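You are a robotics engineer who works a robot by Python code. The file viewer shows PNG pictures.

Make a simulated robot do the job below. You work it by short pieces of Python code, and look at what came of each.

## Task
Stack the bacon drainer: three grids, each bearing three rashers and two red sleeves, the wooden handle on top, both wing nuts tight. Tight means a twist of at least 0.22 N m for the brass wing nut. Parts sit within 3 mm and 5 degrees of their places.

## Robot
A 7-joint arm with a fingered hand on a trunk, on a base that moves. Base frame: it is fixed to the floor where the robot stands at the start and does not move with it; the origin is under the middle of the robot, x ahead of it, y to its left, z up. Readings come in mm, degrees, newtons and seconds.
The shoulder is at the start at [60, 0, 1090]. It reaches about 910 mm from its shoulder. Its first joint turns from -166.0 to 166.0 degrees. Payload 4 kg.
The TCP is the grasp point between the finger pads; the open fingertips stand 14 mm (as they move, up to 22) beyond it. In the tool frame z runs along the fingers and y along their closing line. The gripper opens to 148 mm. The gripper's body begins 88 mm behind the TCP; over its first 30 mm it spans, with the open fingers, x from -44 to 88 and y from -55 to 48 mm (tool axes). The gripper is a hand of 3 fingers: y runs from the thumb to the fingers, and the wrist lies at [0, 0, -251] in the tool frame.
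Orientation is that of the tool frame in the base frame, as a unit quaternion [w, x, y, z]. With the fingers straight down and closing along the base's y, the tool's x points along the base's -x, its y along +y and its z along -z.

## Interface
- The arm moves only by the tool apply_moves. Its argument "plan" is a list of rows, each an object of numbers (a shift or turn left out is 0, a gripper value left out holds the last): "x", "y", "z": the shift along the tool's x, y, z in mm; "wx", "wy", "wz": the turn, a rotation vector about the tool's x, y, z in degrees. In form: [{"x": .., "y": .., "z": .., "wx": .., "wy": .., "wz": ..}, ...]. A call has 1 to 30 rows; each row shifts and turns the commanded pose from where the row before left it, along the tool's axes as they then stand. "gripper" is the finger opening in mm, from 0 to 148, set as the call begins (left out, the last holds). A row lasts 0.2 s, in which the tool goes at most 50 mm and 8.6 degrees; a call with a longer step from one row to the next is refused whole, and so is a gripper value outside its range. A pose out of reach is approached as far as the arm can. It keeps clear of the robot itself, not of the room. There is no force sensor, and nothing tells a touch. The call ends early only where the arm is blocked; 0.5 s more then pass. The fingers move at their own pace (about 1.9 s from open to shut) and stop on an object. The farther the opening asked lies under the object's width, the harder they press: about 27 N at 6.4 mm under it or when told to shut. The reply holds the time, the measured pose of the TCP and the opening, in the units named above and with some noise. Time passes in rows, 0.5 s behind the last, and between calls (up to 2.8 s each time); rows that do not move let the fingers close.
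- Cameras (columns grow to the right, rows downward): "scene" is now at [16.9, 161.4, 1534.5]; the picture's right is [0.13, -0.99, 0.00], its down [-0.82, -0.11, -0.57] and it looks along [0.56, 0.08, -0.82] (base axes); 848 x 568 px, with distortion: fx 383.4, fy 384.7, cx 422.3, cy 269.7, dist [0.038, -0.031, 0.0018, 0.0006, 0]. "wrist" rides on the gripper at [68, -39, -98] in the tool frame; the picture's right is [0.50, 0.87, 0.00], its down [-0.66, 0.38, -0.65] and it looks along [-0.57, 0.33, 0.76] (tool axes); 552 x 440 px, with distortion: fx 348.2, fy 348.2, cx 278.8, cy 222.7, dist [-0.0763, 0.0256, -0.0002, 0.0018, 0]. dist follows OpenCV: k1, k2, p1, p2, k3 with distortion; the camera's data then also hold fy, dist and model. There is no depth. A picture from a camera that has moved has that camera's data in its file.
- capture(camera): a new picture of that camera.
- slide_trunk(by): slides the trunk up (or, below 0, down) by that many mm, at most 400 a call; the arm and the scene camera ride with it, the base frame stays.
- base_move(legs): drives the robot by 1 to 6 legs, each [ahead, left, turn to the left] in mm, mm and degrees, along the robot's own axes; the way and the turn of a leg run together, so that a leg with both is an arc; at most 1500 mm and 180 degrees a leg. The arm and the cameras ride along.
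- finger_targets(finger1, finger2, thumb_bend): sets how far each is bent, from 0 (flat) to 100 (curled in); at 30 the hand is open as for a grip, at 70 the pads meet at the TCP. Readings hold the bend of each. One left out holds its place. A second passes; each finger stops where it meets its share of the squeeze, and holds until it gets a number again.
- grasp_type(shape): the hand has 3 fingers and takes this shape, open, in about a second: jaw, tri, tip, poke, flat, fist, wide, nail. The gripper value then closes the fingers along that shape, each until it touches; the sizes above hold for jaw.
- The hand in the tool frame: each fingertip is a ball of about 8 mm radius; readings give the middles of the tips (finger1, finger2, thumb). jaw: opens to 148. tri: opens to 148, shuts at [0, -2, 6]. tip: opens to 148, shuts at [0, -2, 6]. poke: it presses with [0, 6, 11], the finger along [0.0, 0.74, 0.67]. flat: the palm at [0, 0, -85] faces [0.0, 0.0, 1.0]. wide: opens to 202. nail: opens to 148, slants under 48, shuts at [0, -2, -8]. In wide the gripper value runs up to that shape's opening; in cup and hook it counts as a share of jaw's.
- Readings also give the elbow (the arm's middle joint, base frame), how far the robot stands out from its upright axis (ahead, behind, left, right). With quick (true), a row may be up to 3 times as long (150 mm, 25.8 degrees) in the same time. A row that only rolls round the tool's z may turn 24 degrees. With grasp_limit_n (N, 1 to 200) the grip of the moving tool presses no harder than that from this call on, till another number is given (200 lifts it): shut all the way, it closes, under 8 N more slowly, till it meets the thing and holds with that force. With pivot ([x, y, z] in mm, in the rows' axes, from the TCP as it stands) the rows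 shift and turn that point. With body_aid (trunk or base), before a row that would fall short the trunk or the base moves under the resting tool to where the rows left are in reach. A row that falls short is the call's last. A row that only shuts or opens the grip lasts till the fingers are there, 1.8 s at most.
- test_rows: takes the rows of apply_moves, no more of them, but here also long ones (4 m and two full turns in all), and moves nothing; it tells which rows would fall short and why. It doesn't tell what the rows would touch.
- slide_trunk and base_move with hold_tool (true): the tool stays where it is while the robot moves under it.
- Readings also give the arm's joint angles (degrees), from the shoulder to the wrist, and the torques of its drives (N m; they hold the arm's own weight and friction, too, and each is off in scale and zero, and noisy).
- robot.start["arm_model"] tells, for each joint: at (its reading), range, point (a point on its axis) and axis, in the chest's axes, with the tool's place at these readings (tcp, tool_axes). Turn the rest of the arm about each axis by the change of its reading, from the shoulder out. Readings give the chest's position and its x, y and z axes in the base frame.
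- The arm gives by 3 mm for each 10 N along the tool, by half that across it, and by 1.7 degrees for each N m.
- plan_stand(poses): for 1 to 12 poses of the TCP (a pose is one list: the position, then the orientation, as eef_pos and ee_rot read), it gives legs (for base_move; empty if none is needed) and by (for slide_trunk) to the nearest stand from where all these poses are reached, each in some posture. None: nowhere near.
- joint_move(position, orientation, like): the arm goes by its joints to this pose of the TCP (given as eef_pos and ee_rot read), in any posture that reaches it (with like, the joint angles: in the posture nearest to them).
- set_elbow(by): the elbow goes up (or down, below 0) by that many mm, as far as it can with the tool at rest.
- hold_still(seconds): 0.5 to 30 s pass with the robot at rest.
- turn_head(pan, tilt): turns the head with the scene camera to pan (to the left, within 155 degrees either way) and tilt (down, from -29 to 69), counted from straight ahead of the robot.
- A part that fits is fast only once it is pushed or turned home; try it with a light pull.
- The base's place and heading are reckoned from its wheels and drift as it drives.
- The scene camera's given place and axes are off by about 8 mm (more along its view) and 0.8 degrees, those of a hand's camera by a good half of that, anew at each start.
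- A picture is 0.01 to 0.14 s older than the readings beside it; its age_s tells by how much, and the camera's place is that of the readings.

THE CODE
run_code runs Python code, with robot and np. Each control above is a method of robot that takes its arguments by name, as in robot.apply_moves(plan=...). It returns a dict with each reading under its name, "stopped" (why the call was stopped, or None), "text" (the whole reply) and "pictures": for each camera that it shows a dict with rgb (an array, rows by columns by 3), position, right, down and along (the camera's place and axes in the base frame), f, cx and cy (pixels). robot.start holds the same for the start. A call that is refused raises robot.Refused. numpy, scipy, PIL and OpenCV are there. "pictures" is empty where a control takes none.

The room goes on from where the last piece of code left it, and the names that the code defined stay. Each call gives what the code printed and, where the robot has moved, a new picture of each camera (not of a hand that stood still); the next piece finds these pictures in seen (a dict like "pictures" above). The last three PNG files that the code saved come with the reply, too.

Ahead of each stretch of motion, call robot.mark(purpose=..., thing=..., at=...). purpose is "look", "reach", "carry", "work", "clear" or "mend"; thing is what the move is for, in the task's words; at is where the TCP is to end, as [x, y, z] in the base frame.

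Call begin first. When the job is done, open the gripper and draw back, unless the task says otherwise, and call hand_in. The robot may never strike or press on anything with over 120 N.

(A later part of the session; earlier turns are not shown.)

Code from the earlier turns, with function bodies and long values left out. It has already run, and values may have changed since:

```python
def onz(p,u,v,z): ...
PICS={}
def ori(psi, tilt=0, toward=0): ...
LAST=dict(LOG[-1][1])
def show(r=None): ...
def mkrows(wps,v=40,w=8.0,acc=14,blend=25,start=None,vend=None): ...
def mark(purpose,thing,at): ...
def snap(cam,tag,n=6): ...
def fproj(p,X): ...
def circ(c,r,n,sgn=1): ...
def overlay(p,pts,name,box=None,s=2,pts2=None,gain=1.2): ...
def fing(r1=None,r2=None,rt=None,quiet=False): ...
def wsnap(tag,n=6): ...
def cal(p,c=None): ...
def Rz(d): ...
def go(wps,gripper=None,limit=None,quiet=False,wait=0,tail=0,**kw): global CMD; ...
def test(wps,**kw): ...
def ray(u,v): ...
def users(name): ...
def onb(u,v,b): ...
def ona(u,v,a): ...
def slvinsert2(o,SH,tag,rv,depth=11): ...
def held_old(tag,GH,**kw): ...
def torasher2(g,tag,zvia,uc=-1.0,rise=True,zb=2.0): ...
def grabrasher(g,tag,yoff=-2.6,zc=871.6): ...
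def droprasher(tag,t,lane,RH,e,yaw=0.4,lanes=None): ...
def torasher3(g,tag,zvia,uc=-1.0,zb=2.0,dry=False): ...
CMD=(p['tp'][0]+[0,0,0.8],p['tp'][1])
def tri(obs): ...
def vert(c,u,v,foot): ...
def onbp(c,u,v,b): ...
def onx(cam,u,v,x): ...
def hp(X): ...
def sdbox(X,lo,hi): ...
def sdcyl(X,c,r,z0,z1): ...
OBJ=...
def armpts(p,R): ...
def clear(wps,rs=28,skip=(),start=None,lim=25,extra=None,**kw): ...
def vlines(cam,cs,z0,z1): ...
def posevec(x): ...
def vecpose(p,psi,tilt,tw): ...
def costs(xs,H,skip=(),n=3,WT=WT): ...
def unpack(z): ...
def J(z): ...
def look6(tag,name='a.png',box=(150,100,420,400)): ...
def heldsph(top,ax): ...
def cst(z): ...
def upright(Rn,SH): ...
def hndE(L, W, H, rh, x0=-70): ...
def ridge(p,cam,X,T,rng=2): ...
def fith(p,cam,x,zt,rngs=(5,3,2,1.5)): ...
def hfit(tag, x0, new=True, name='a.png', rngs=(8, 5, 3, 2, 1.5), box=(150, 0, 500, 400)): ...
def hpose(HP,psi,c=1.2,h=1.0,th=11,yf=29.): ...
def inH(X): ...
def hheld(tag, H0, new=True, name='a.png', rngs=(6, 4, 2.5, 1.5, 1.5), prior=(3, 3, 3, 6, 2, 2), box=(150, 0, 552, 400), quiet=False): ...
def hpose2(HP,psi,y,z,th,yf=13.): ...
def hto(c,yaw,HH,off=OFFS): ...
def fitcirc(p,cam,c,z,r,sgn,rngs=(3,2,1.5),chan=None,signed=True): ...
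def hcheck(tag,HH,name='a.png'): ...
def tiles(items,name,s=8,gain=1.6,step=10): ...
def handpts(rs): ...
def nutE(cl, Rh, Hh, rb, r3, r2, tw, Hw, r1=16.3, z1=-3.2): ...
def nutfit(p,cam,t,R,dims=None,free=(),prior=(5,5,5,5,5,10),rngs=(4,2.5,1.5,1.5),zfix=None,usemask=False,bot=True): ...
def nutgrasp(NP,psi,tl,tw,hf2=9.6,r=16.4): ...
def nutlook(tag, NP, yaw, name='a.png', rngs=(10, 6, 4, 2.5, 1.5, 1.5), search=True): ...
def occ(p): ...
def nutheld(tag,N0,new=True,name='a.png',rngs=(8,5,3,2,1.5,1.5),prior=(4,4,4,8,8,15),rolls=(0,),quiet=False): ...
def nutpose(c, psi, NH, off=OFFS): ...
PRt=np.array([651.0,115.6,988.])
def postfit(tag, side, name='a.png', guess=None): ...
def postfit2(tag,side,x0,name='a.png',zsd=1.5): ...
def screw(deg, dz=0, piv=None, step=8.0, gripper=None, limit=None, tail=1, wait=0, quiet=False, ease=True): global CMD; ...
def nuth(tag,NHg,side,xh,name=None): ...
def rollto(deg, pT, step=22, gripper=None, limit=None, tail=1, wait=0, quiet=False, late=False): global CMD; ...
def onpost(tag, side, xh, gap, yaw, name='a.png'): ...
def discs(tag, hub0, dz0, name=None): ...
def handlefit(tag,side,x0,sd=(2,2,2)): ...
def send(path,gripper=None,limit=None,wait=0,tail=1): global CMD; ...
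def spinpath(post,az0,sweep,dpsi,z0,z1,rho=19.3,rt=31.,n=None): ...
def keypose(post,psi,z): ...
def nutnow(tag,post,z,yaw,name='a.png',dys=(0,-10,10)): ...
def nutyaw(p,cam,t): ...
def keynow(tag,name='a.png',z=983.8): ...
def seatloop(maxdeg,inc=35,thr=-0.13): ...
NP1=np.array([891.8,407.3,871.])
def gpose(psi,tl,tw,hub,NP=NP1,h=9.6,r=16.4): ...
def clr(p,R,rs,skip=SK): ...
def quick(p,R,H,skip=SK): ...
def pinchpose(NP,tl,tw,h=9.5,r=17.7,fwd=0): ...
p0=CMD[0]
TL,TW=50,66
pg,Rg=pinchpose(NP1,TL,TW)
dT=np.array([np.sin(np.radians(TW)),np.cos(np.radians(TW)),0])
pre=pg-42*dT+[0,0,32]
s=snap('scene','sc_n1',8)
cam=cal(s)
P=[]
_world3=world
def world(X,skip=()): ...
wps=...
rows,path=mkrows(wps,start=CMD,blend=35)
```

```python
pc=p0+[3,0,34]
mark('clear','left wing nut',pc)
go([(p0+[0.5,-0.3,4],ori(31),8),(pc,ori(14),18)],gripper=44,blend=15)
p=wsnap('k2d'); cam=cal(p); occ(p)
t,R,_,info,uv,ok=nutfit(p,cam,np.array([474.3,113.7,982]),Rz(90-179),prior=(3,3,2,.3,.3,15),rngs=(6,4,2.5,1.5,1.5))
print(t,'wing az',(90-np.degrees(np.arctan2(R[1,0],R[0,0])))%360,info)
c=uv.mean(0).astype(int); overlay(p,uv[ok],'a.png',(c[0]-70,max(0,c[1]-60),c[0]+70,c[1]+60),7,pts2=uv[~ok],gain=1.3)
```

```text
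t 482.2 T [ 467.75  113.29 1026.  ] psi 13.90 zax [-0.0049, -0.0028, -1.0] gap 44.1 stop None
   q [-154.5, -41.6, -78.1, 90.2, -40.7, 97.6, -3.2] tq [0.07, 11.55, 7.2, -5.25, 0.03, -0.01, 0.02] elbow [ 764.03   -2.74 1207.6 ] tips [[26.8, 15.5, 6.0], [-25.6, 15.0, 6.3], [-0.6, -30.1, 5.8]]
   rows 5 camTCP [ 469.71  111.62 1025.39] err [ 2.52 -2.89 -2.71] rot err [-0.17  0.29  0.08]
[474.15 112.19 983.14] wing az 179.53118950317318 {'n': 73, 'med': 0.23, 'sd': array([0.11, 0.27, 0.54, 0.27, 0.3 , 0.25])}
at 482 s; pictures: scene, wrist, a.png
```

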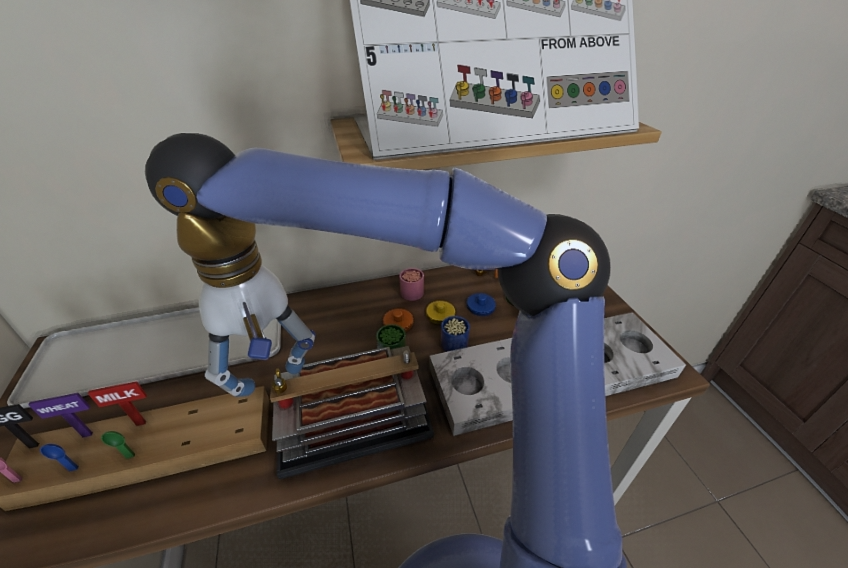

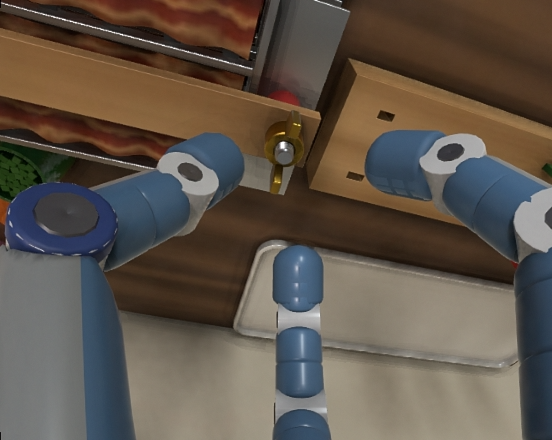

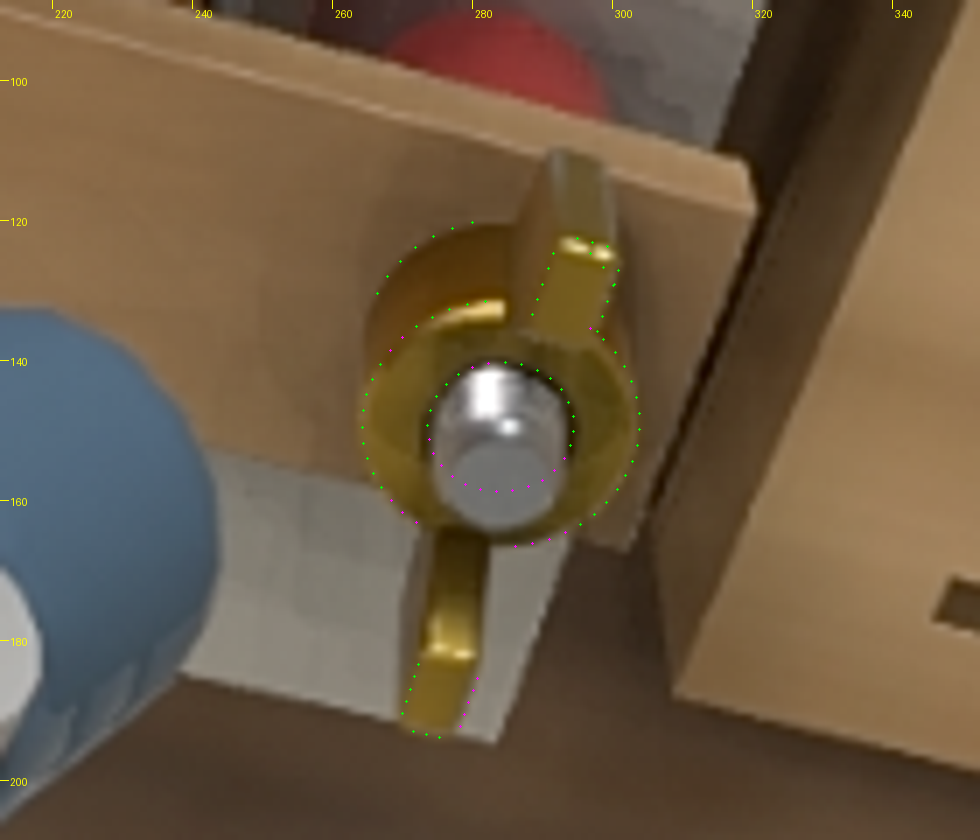

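```python
st1=np.array([846,372,930.])
wps=[((545,165,1036),ori(-4,24,TW)),((695,243,986),ori(-24,50,TW)),((815,332,950),ori(-24,52,TW)),(st1,Rg,25)]
clear(wps,rs=30,skip=('posts',),lim=45,blend=35); test(wps,blend=35)
clear([(pre,Rg)],start=(st1,Rg),rs=(24,30,12),lim=35)
```

```text
17 rows; reach 526 elbow [ 687.   -4. 1218.]
   lnut     19.8 by thn at row 0 [ 468.  115. 1028.]
   pjar     20.5 by f2m at row 14 [830. 351. 940.]
   blid     27.8 by f1d at row 16 [845. 371. 930.]
   stack    30.9 by f1d at row 8 [675. 233. 993.]
   shelf    31.1 by forearm at row 16 [844. 370. 931.]
   bjar     31.2 by f1d at row 11 [766. 296. 965.]
   ospoon   32.0 by thd at row 16 [846. 372. 930.]
   handle   33.6 by f1m at row 8 [659. 224. 998.]
   teal     42.2 by thd at row 16 [846. 372. 930.]
17 every row is in reach
3 rows; reach 539 elbow [ 690.   15. 1202.]
   nut1     24.5 by f1n at row 2 [854. 391. 912.]
   wall     27.0 by f2m at row 2 [854. 391. 912.]
   pjar     27.0 by f2m at row 0 [847. 373. 929.]
   blid     27.8 by f1m at row 2 [854. 391. 912.]
   table    28.1 by f2d at row 2 [854. 391. 912.]
   shelf    31.8 by forearm at row 0 [847. 373. 929.]
at 482 s; pictures: scene, wrist
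```

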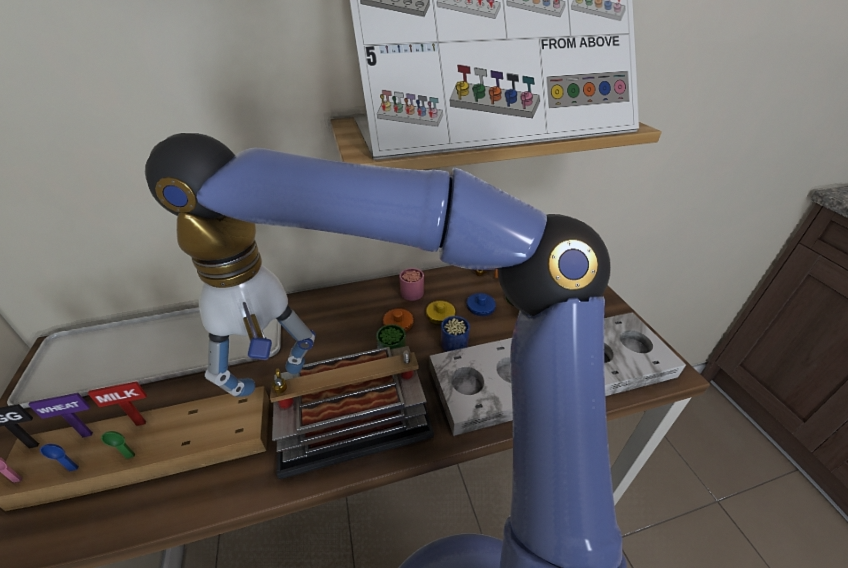

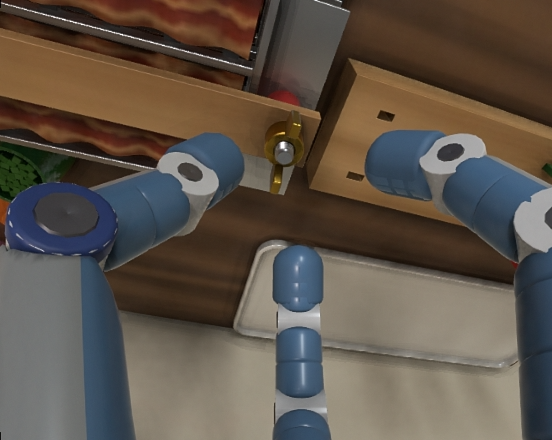

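```python
mark('reach','second wing nut',pg)
r=go(wps,blend=35)
print(r['chest position'])
t1,y1=nutlook('n1a',NP1,-34.4)
```

```text
t 486.1 T [846.34 372.14 928.  ] psi -24.26 zax [0.6955, 0.3149, -0.6458] gap 43.2 stop None
   q [-144.5, -48.5, -115.7, 87.7, -93.9, 86.3, -70.4] tq [0.83, 17.93, 7.65, -5.01, -1.0, 0.12, -0.01] elbow [ 830.83   13.96 1160.6 ] tips [[26.4, 14.5, 6.1], [-25.8, 14.6, 5.5], [-0.6, -30.1, 5.8]]
   rows 17 camTCP [846.04 370.85 927.23] err [ 0.04 -1.15 -2.77] rot err [-0.03  0.17  0.26]
[305.8, -268.0, 949.5]
nut [889.74 407.19 870.25] yaw -33.4 {'n': 107, 'med': 0.16, 'sd': array([0.17, 0.33, 0.45, 0.21, 0.1 , 0.39])} | in tool [-15.14   8.22  78.61] | cam-CMD [ 0.04 -1.15 -2.77]
   tips in nut frame [[3.4, -72.4, 42.0], [-41.0, -45.0, 42.4], [-4.2, -33.8, 76.3]]
at 486 s; pictures: scene, wrist, a.png
```

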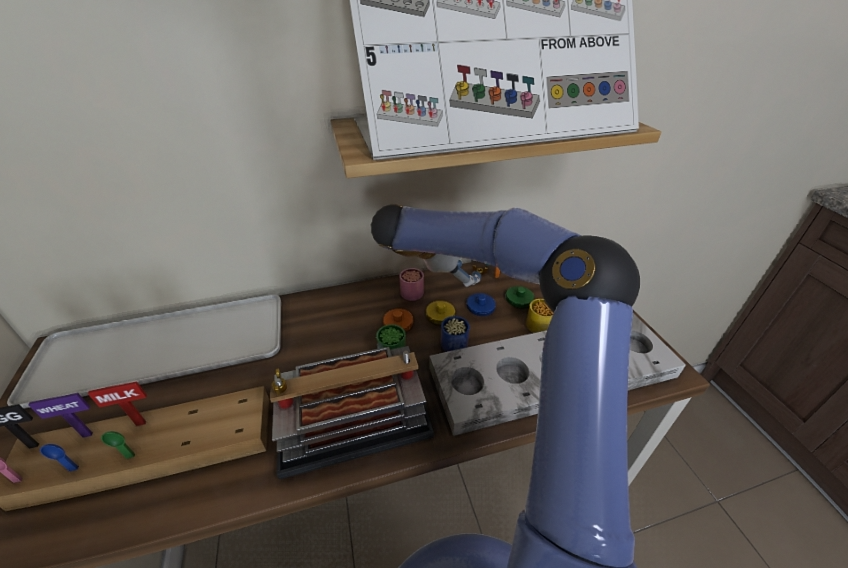

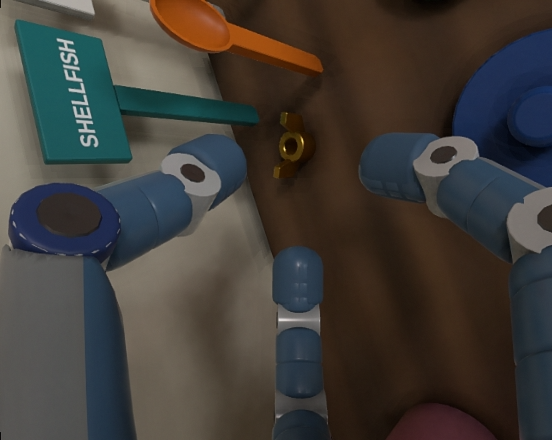

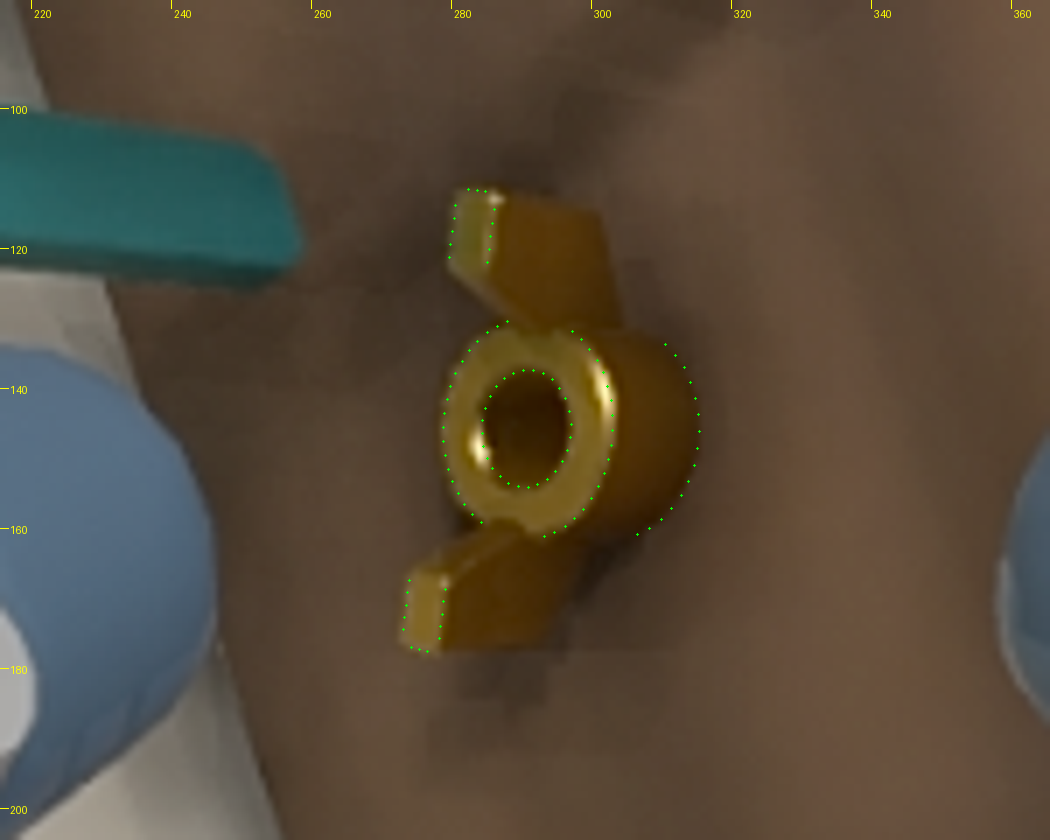

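```python
p=PICS['n1a']; cam=cal(p)
def boxpts(lo,hi,n=8):
    P=[]
    for ax in range(3):
        o=[i for i in range(3) if i!=ax]
        for u in(lo,hi):
            for v in(lo,hi):
                for s in np.linspace(0,1,n):
                    x=np.zeros(3); x[ax]=lo[ax]+(hi[ax]-lo[ax])*s; x[o[0]]=u[o[0]]; x[o[1]]=v[o[1]]; P.append(x)
    return np.array(P)
a,b=OBJ['ospoon']; A=np.vstack([boxpts((a-5,b-3,860),(a+5,b+3,924)),boxpts((a-12,b-6,922),(a+12,b+5,959))])
a,b=OBJ['teal']; B=np.vstack([boxpts((a-6,b-3.5,860),(a+6,b+3.5,950)),boxpts((a-30,b-3.5,948),(a+30,b+3.5,983))])
Wl=np.array([[x,455,860] for x in range(760,1000,8)],float)
overlay(p,fproj(cam,np.vstack([A,B])),'a.png',(0,0,360,260),4,pts2=fproj(cam,Wl),gain=1.5)
for nm,uv in(('spoon foot near-left',(322.5,72)),('sign foot',(258,119)),('edge',(226,100)),('edge',(268,238))): print(nm,onz(cam,*uv,859.3))
```

```text
spoon foot near-left [919.58 380.68 859.3 ]
sign foot [919.98 432.26 859.3 ]
edge [945.58 453.68 859.3 ]
edge [849.11 454.78 859.3 ]
at 486 s; pictures: a.png
```

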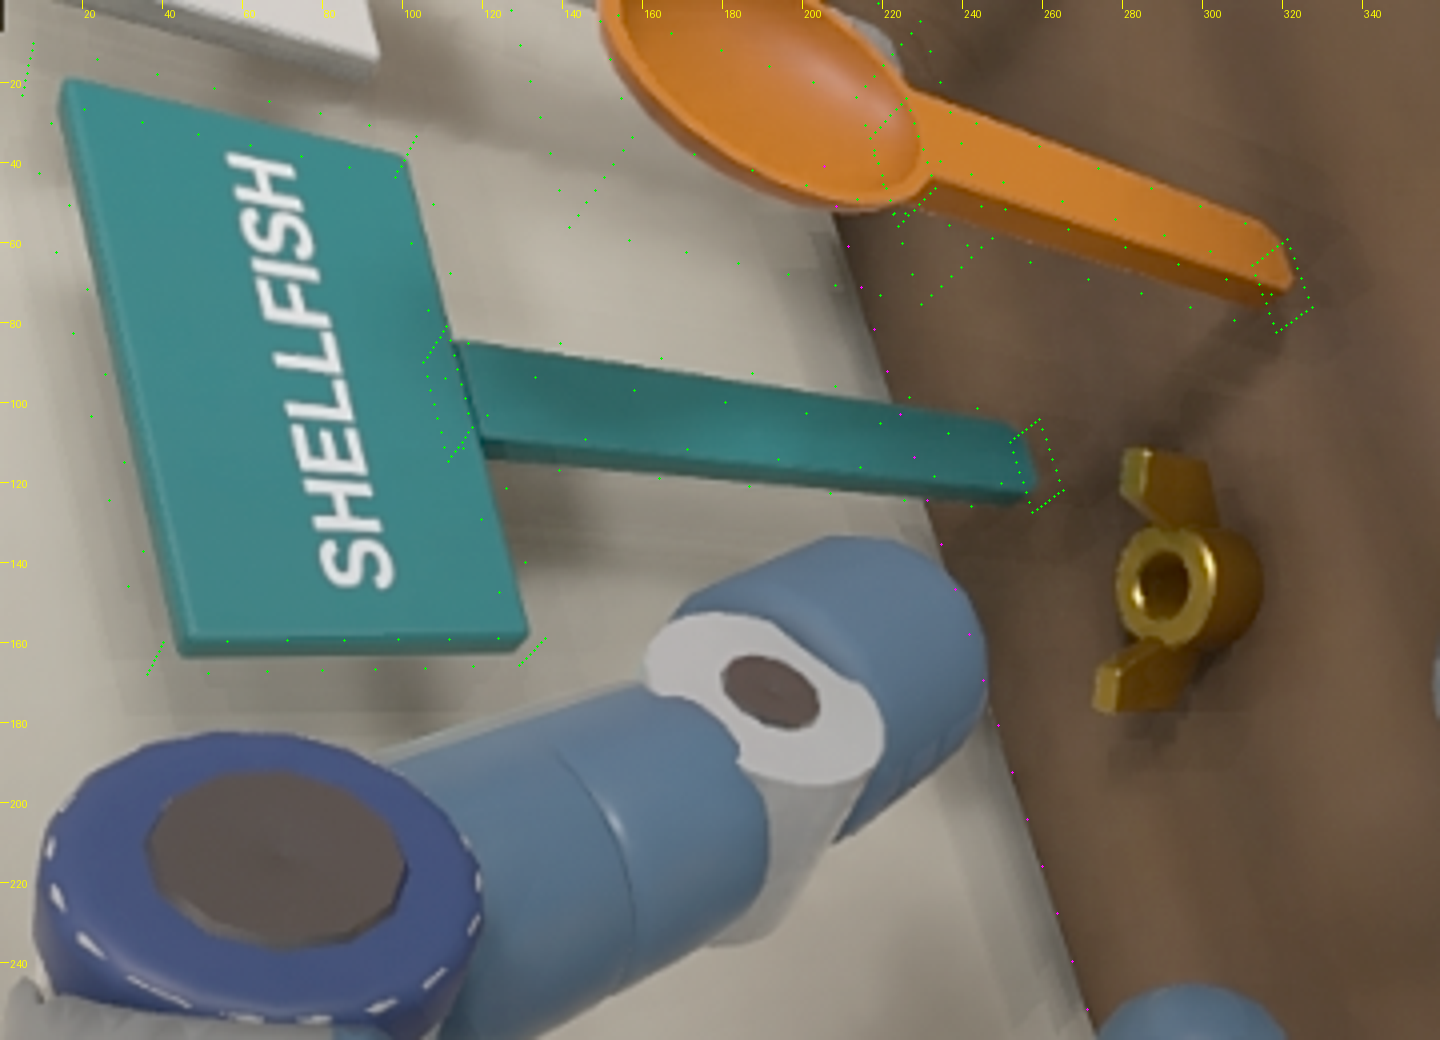

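```python
def nutsd(X,t,yw):
    Y=(X-t)@Rz(yw); hub=sdcyl(Y,(0,0),8.35,-11,0); Ya=np.c_[np.abs(Y[:,0]),Y[:,1],Y[:,2]]
    w=sdbox(Ya,(7,-1.85,-3),(16.8,1.85,9.1)); return hub,w
def fclear(p,R,rs,t,yw):
    H,L=handpts(rs); H=H.copy(); X=H[:,:3]@R.T+p; hub,w=nutsd(X,t,yw); out={}
    rr=np.where(H[:,3]>5,H[:,3]-0.6,H[:,3])
    for f in('f1','f2','th'):
        m=np.array([l.startswith(f) for l in L]); out[f]=(round(float((hub-rr)[m].min()),1),round(float((w-rr)[m].min()),1),round(float((X[:,2]-rr)[m].min()-(t[2]-11)),1))
    return out
NPc=t1.copy()
pg,Rg=pinchpose(NPc,TL,TW,h=9.8)
lat=np.array([dT[1],-dT[0],0])
for rs in((24,30,13),(25,29,13),(26,28,13)):
    print(rs)
    for back,up in((24,22),(16,16),(12,13),(8,10),(4,7),(0,3.8)):
        print('  ',back,up,fclear(pg-back*dT+[0,0,up],Rg,rs,NPc,y1))
print(clr(pg+[0,0,3.8],Rg,(25,29,13)))
for r_ in(24,22,20,18): print(r_,fclear(pg+[0,0,1.5],Rg,(r_,r_,13),NPc,y1))
for yw in(-33,-20,-10,0,10): print('yaw',yw,fclear(pg,Rg,(17.5,17.5,13),NPc,yw))
```

```text
(24, 30, 13)
   24 22 {'f1': (20.8, 21.6, 21.3), 'f2': (23.0, 11.3, 19.0), 'th': (27.0, 18.6, 38.0)}
   16 16 {'f1': (12.8, 13.4, 15.3), 'f2': (15.8, 5.7, 13.0), 'th': (21.0, 13.2, 32.0)}
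   12 13 {'f1': (9.3, 10.0, 12.3), 'f2': (13.1, 4.3, 10.0), 'th': (18.0, 10.1, 29.0)}
   8 10 {'f1': (6.7, 6.7, 9.3), 'f2': (11.5, 3.6, 7.0), 'th': (15.2, 8.8, 26.0)}
   4 7 {'f1': (5.6, 3.3, 6.3), 'f2': (10.8, 2.7, 4.0), 'th': (13.3, 7.0, 23.0)}
   0 3.8 {'f1': (4.4, -0.1, 3.1), 'f2': (9.8, 3.3, 0.8), 'th': (12.1, 6.2, 19.8)}
(25, 29, 13)
   24 22 {'f1': (21.1, 22.1, 20.9), 'f2': (22.5, 10.7, 19.4), 'th': (27.0, 18.6, 38.0)}
   16 16 {'f1': (13.1, 14.2, 14.9), 'f2': (15.2, 4.7, 13.4), 'th': (21.0, 13.2, 32.0)}
   12 13 {'f1': (9.8, 10.8, 11.9), 'f2': (12.3, 3.4, 10.4), 'th': (18.0, 10.1, 29.0)}
   8 10 {'f1': (7.4, 7.4, 8.9), 'f2': (10.6, 2.7, 7.4), 'th': (15.2, 8.8, 26.0)}
   4 7 {'f1': (6.4, 4.1, 5.9), 'f2': (9.9, 1.9, 4.4), 'th': (13.3, 7.0, 23.0)}
   0 3.8 {'f1': (5.3, 0.7, 2.7), 'f2': (8.9, 2.6, 1.2), 'th': (12.1, 6.2, 19.8)}
(26, 28, 13)
   24 22 {'f1': (21.4, 22.6, 20.5), 'f2': (22.1, 10.2, 19.8), 'th': (27.0, 18.6, 38.0)}
   16 16 {'f1': (13.5, 14.9, 14.5), 'f2': (14.6, 3.8, 13.8), 'th': (21.0, 13.2, 32.0)}
   12 13 {'f1': (10.3, 11.6, 11.5), 'f2': (11.6, 2.5, 10.8), 'th': (18.0, 10.1, 29.0)}
   8 10 {'f1': (8.1, 8.2, 8.5), 'f2': (9.7, 1.8, 7.8), 'th': (15.2, 8.8, 26.0)}
   4 7 {'f1': (7.3, 4.8, 5.5), 'f2': (9.0, 1.0, 4.8), 'th': (13.3, 7.0, 23.0)}
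   0 3.8 {'f1': (6.2, 1.5, 2.3), 'f2': (8.0, 1.9, 1.6), 'th': (12.1, 6.2, 19.8)}
[(9.4, 'teal', 'thm'), (10.4, 'wall', 'f2m'), (10.5, 'ospoon', 'f1d'), (12.9, 'blid', 'f1m')]
24 {'f1': (4.4, 0.8, 0.8), 'f2': (4.4, -0.3, 0.8), 'th': (9.9, 4.7, 17.5)}
22 {'f1': (2.7, -0.5, 1.6), 'f2': (2.7, -1.4, 1.6), 'th': (9.9, 4.7, 17.5)}
20 {'f1': (0.9, -1.4, 2.3), 'f2': (0.9, -2.7, 2.3), 'th': (9.9, 4.7, 17.5)}
18 {'f1': (-0.9, -1.5, 3.1), 'f2': (-0.9, -3.5, 3.1), 'th': (9.9, 4.7, 17.5)}
yaw -33 {'f1': (-1.3, -1.7, 1.8), 'f2': (-1.3, -3.5, 1.8), 'th': (8.4, 3.7, 16.0)}
yaw -20 {'f1': (-1.3, -1.1, 1.8), 'f2': (-1.3, -0.1, 1.8), 'th': (8.4, 2.1, 16.0)}
yaw -10 {'f1': (-1.3, -0.1, 1.8), 'f2': (-1.3, 2.6, 1.8), 'th': (8.4, 0.7, 16.0)}
yaw 0 {'f1': (-1.3, 1.8, 1.8), 'f2': (-1.3, 4.0, 1.8), 'th': (8.4, -0.6, 16.0)}
yaw 10 {'f1': (-1.3, 3.6, 1.8), 'f2': (-1.3, 5.2, 1.8), 'th': (8.4, -1.5, 16.0)}
at 486 s; pictures: none, as the robot has not moved
```

```python
off=np.array([0.04,-1.15,-2.77])
fing(26,29,14.5,quiet=True)
wps=[(pg-34*dT+[0,0,29]-off,Rg,22),(pg-12*dT+[0,0,13]-off,Rg,12)]
r=go(wps,blend=25,tail=1)
t1,y1=nutlook('n1b',NPc,y1,rngs=(5,4,2.5,1.5,1.5))
```

```text
t 488.4 T [879.79 403.91 892.8 ] psi -24.30 zax [0.6971, 0.3153, -0.6439] gap 22.2 stop None
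   q [-145.7, -54.6, -119.4, 81.0, -98.4, 82.5, -73.0] tq [0.75, 19.8, 7.55, -4.76, -0.98, 0.1, 0.0] elbow [ 838.81   34.77 1128.9 ] tips [[23.2, 13.2, 6.7], [-25.8, 14.6, 5.5], [0.6, -16.4, 6.4]]
   rows 7 camTCP [880.23 404.89 891.03] err [ 0.49  0.98 -4.43] rot err [-0.09  0.23  0.28]
nut [889.74 408.54 869.73] yaw -33.6 {'n': 99, 'med': 0.24, 'sd': array([0.08, 0.24, 0.35, 0.4 , 0.1 , 0.27])} | in tool [ 0.59  9.68 21.52] | cam-CMD [ 0.49  0.98 -4.43]
   tips in nut frame [[11.9, -23.5, 6.9], [-30.5, 1.0, 6.6], [2.8, 4.5, 29.7]]
at 488 s; pictures: scene, wrist, a.png
```

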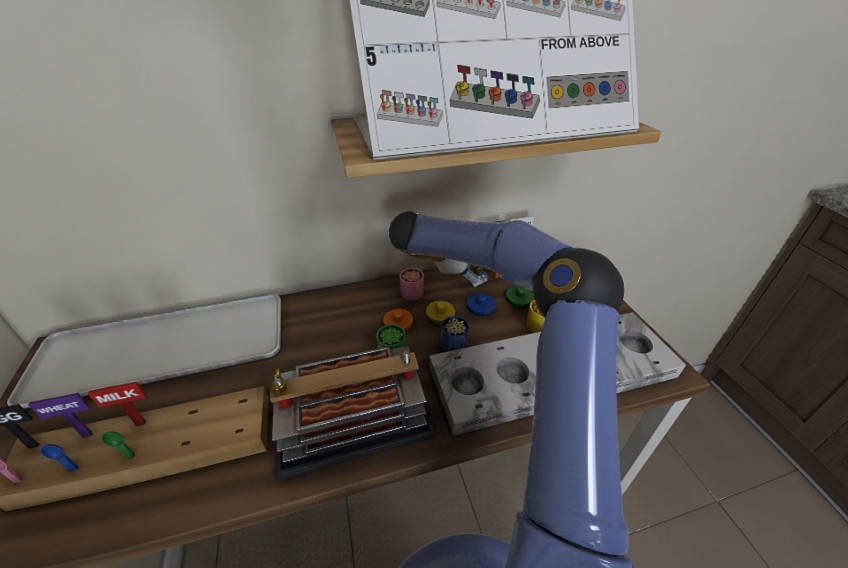

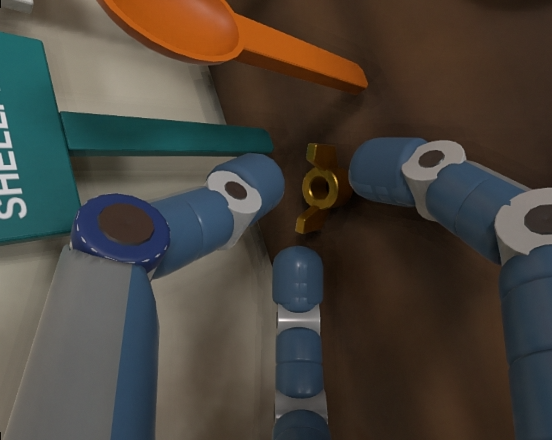

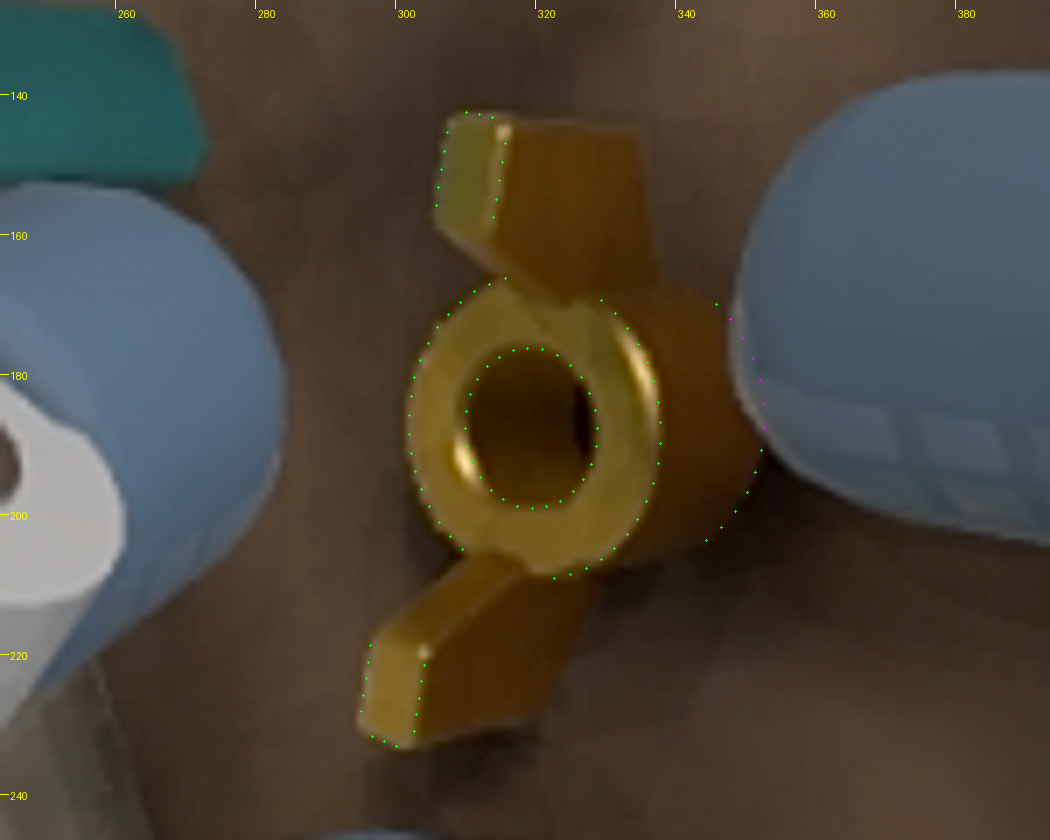

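```python
NPc=t1.copy(); off=np.array([0.49,0.98,-4.43])
pg,Rg=pinchpose(NPc,TL,TW,h=9.8)
rs=(26.7,29.6,16.4)
print(clr(pg+[0,0,3.8],Rg,rs), fclear(pg+[0,0,3.8],Rg,rs,NPc,y1))
r=go([(pg+[0,0,3.8]-off,Rg,7)],blend=15,tail=1)
t1,y1=nutlook('n1c',NPc,y1,rngs=(5,4,2.5,1.5,1.5))
```

```text
[(7.1, 'teal', 'thd'), (8.8, 'wall', 'f2m'), (10.4, 'ospoon', 'f1d'), (12.7, 'blid', 'f1m')] {'f1': (6.9, 2.1, 2.1), 'f2': (9.5, 3.0, 0.9), 'th': (15.2, 9.4, 22.5)}
t 489.4 T [891.26 406.99 884.4 ] psi -24.30 zax [0.6984, 0.3152, -0.6426] gap 22.2 stop None
   q [-145.2, -55.6, -120.1, 80.5, -99.3, 81.4, -73.2] tq [0.44, 19.39, 7.4, -4.71, -0.97, 0.11, 0.0] elbow [ 843.2    40.69 1126.1 ] tips [[23.2, 13.2, 6.7], [-25.8, 14.6, 5.5], [0.6, -16.4, 6.4]]
   rows 4 camTCP [891.2  406.9  882.93] err [ 0.96 -1.1  -4.47] rot err [0.04 0.15 0.32]
nut [890.57 407.66 869.47] yaw -33.7 {'n': 94, 'med': 0.21, 'sd': array([0.05, 0.22, 0.31, 0.28, 0.11, 0.29])} | in tool [-0.93 10.46  8.48] | cam-CMD [ 0.96 -1.1  -4.47]
   tips in nut frame [[18.8, -15.4, -0.8], [-23.7, 9.0, -1.3], [9.6, 12.8, 21.7]]
at 489 s; pictures: scene, wrist, a.png
```

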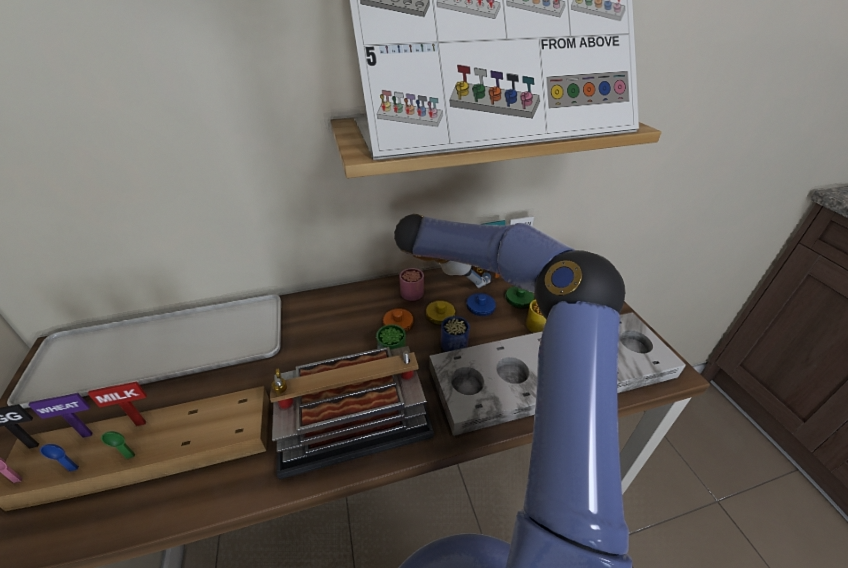

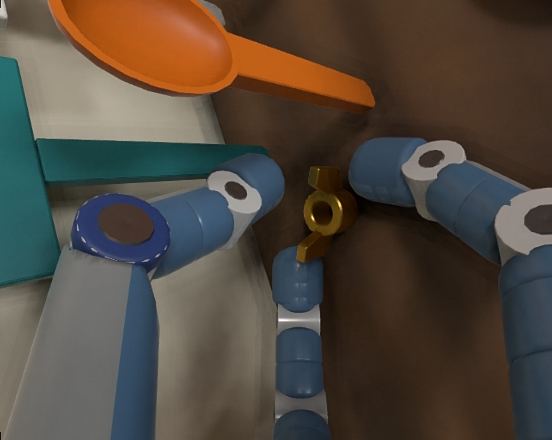

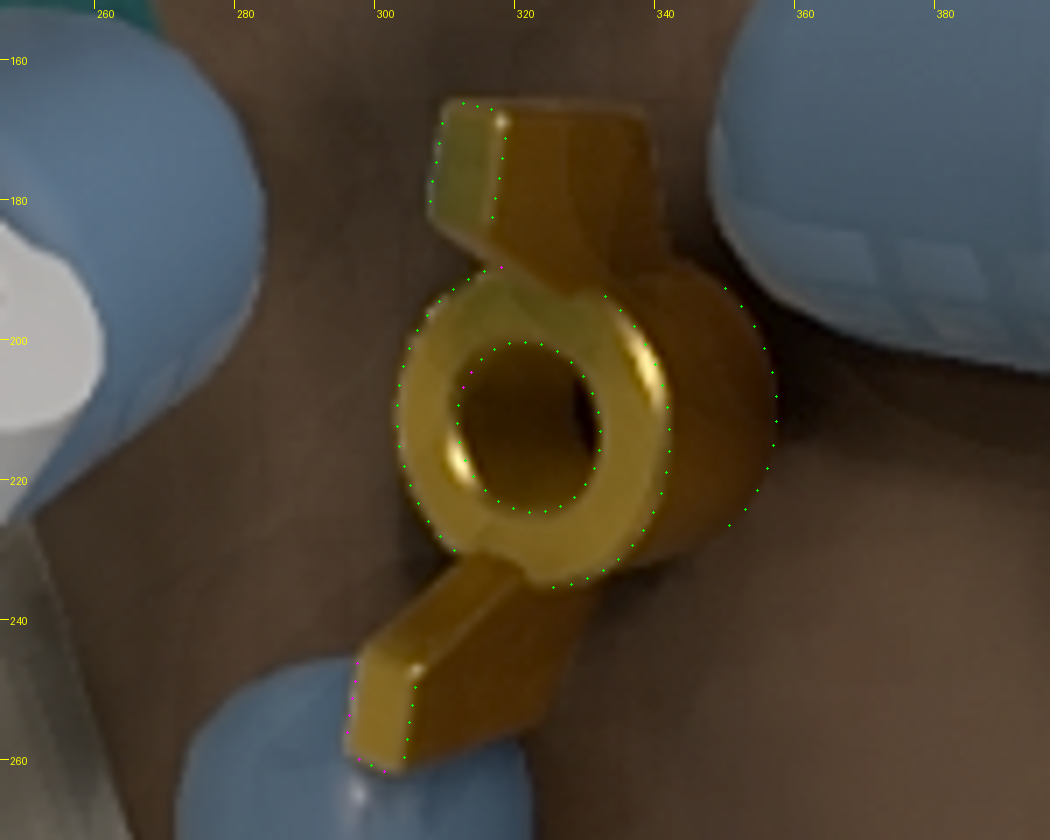

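```python
fing(20,20.5,None,quiet=True)
t1,y1=nutlook('n1d',t1,y1+10,rngs=(7,5,4,2.5,1.5,1.5))
print(LAST['fingertips'])
```

```text
nut [890.5  407.04 869.14] yaw -29.4 {'n': 85, 'med': 0.17, 'sd': array([0.06, 0.28, 0.4 , 0.29, 0.1 , 0.25])} | in tool [-0.29 10.86  8.53] | cam-CMD [ 0.82 -1.05 -4.45]
   tips in nut frame [[13.5, -11.4, 2.5], [-16.2, 9.8, 1.5], [10.2, 12.7, 22.0]]
[[17.4, 9.9, 6.1], [-19.1, 10.7, 6.2], [0.6, -16.4, 6.4]]
at 490 s; pictures: scene, wrist, a.png
```

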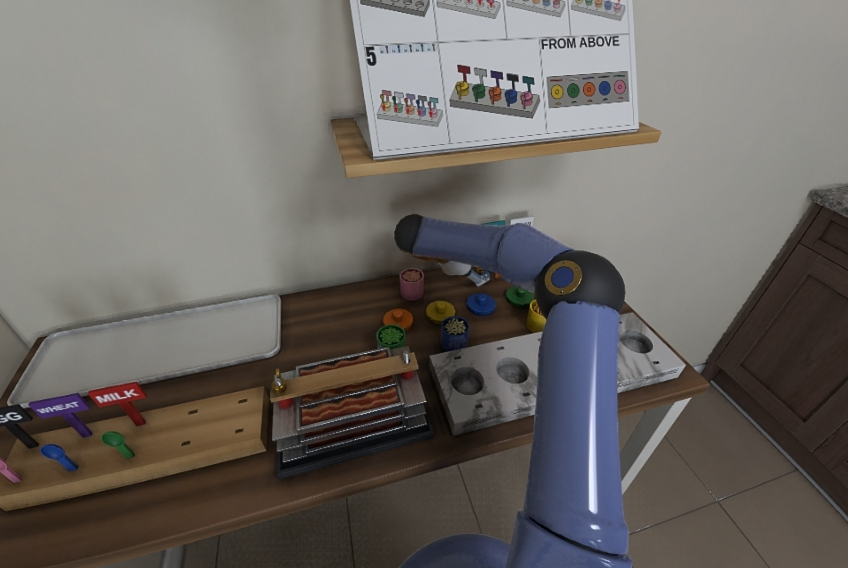

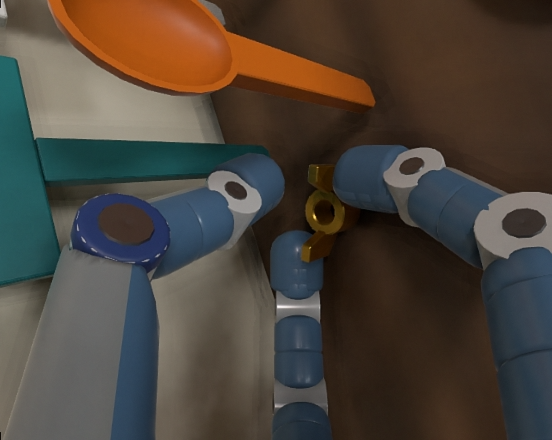

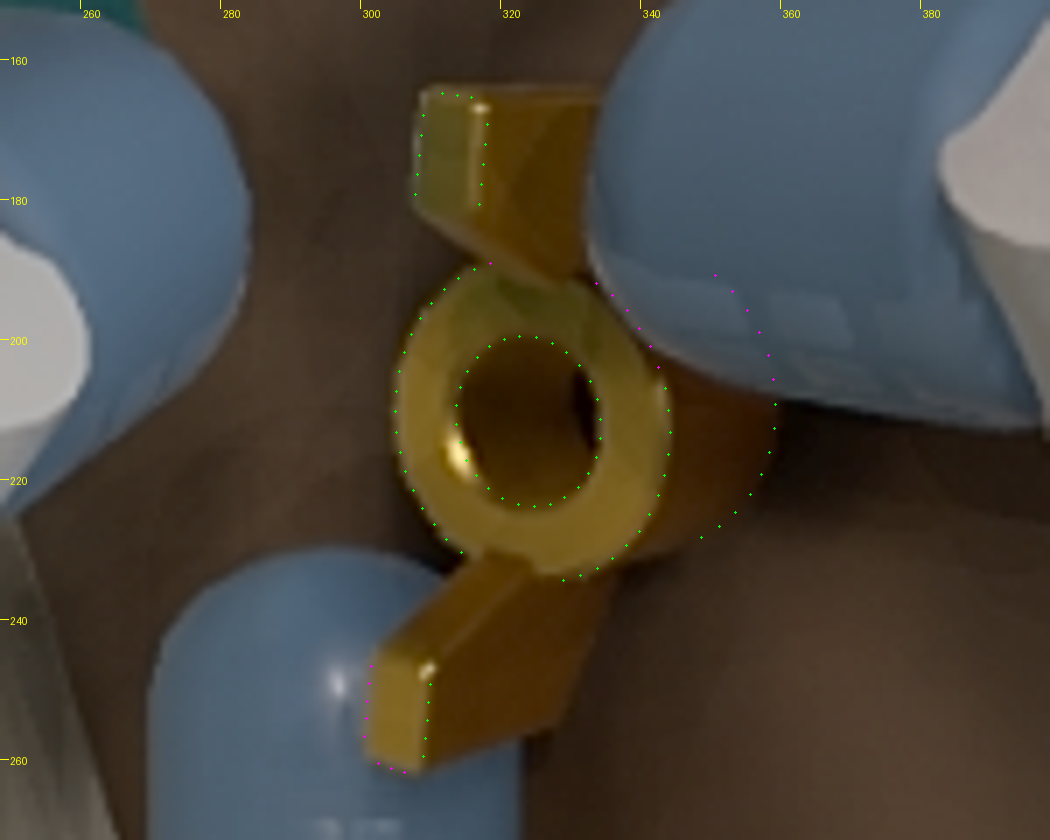

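```python
r=go([(CMD[0]+0.6*dT+[0,0,-4.4],Rg,4)],blend=5,limit=9,quiet=True)
fing(12.5,12.5,None,quiet=True); show()
t1,y1=nutlook('n1e',t1,y1+8,rngs=(7,5,4,2.5,1.5,1.5))
```

```text
t 492.4 T [891.65 408.34 879.5 ] psi -24.26 zax [0.6965, 0.3165, -0.644] gap 11.0 stop None
   q [-145.4, -56.0, -120.3, 80.4, -99.6, 81.2, -73.0] tq [0.38, 19.86, 7.58, -5.08, -0.96, 0.16, -0.04] elbow [ 842.16   37.77 1124.3 ] tips [[13.3, 6.0, 6.5], [-16.4, 7.9, 8.4], [0.6, -16.4, 6.4]]
nut [891.76 413.65 866.92] yaw -21.1 {'n': 60, 'med': 0.26, 'sd': array([0.08, 0.31, 0.45, 0.1 , 0.1 , 0.48])} | in tool [-4.29  7.42  9.31] | cam-CMD [ 0.61  0.52 -4.41]
   tips in nut frame [[11.7, -13.2, 2.9], [-9.3, 7.8, 0.2], [12.7, 5.9, 20.1]]
at 492 s; pictures: scene, wrist, a.png
```

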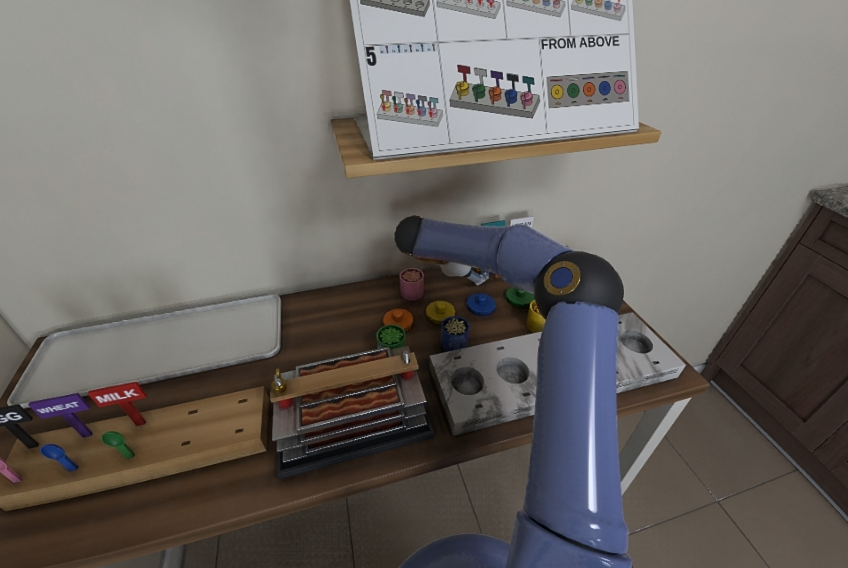

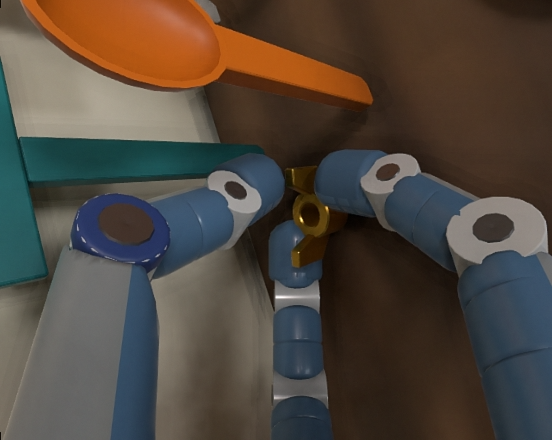

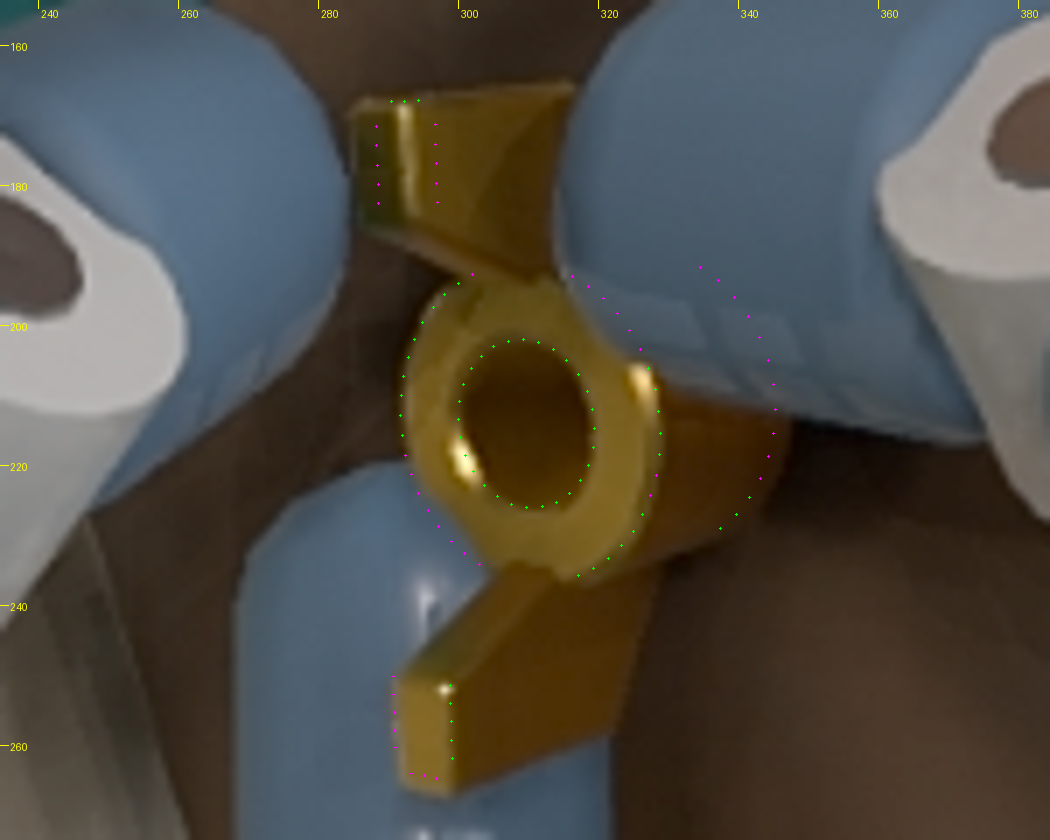

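```python
tp,Rt=PICS['n1e']['tp']
N0=(np.array([-2.5,6.5,6.]),Rt.T@Rz(-20))
NH1=nutheld('n1e',N0,new=False,rolls=(0,-12,12))
```

```text
nut in tool [-2.44  6.06  6.58] axis in tool [-0.073, -0.764, -0.641] | table [891.43 411.46 869.71] lean [-1.59  3.82] yaw -21.2 {'n': 71, 'med': 0.2, 'sd': array([0.26, 0.2 , 0.39, 0.31, 0.72, 0.7 ])}
   tips in nut frame [[11.2, -11.0, -1.1], [-9.9, 10.0, -1.5], [13.1, 7.2, 17.1]]
at 492 s; pictures: a.png
```

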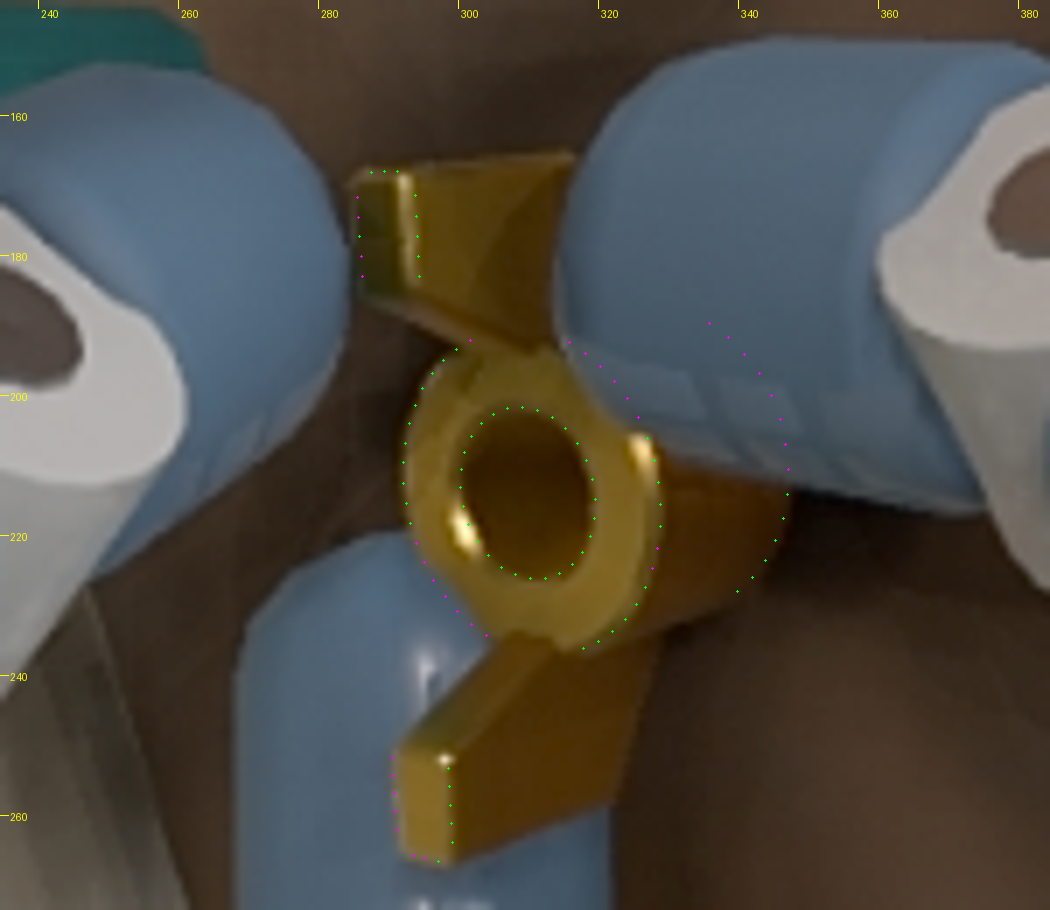

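```python
mark('carry','second wing nut',PRt+[0,0,20])
p0=CMD[0]
wps=[(p0-2*dT+[0,0,6],Rg,5),(p0-20*dT+[0,0,14],Rg,10)]
clear(wps,rs=(15,18,16.4),skip=('nut1','table'),lim=20,blend=15)
r=go(wps,blend=15)
NH1=nutheld('n1f',NH1)
```

```text
5 rows; reach 545 elbow [ 698.   27. 1192.]
   teal      7.8 by thd at row 0 [891. 408. 883.]
   wall     13.7 by f2m at row 0 [891. 408. 883.]
   ospoon   13.9 by f1d at row 0 [891. 408. 883.]
   blid     18.0 by f1m at row 0 [891. 408. 883.]
t 494.0 T [872.49 399.43 894.3 ] psi -24.26 zax [0.6965, 0.3165, -0.644] gap 11.3 stop None
   q [-146.0, -54.1, -119.0, 82.1, -98.0, 83.3, -72.1] tq [0.72, 19.71, 7.47, -4.94, -1.04, 0.12, -0.02] elbow [ 834.5    37.86 1133.2 ] tips [[12.8, 7.0, 7.2], [-15.0, 8.5, 7.1], [0.6, -16.4, 6.4]]
   rows 5 camTCP [872.2  400.24 892.78] err [-0.32  0.13 -4.22] rot err [-0.04  0.3   0.37]
nut in tool [-2.37  6.36  6.56] axis in tool [-0.065, -0.755, -0.653] | table [872.03 402.78 883.69] lean [-2.04  3.09] yaw -22.1 {'n': 66, 'med': 0.15, 'sd': array([0.26, 0.2 , 0.37, 0.32, 0.59, 0.57])}
   tips in nut frame [[11.0, -10.3, -1.9], [-9.9, 8.0, -1.1], [13.1, 7.9, 17.1]]
at 494 s; pictures: scene, wrist, a.png
```

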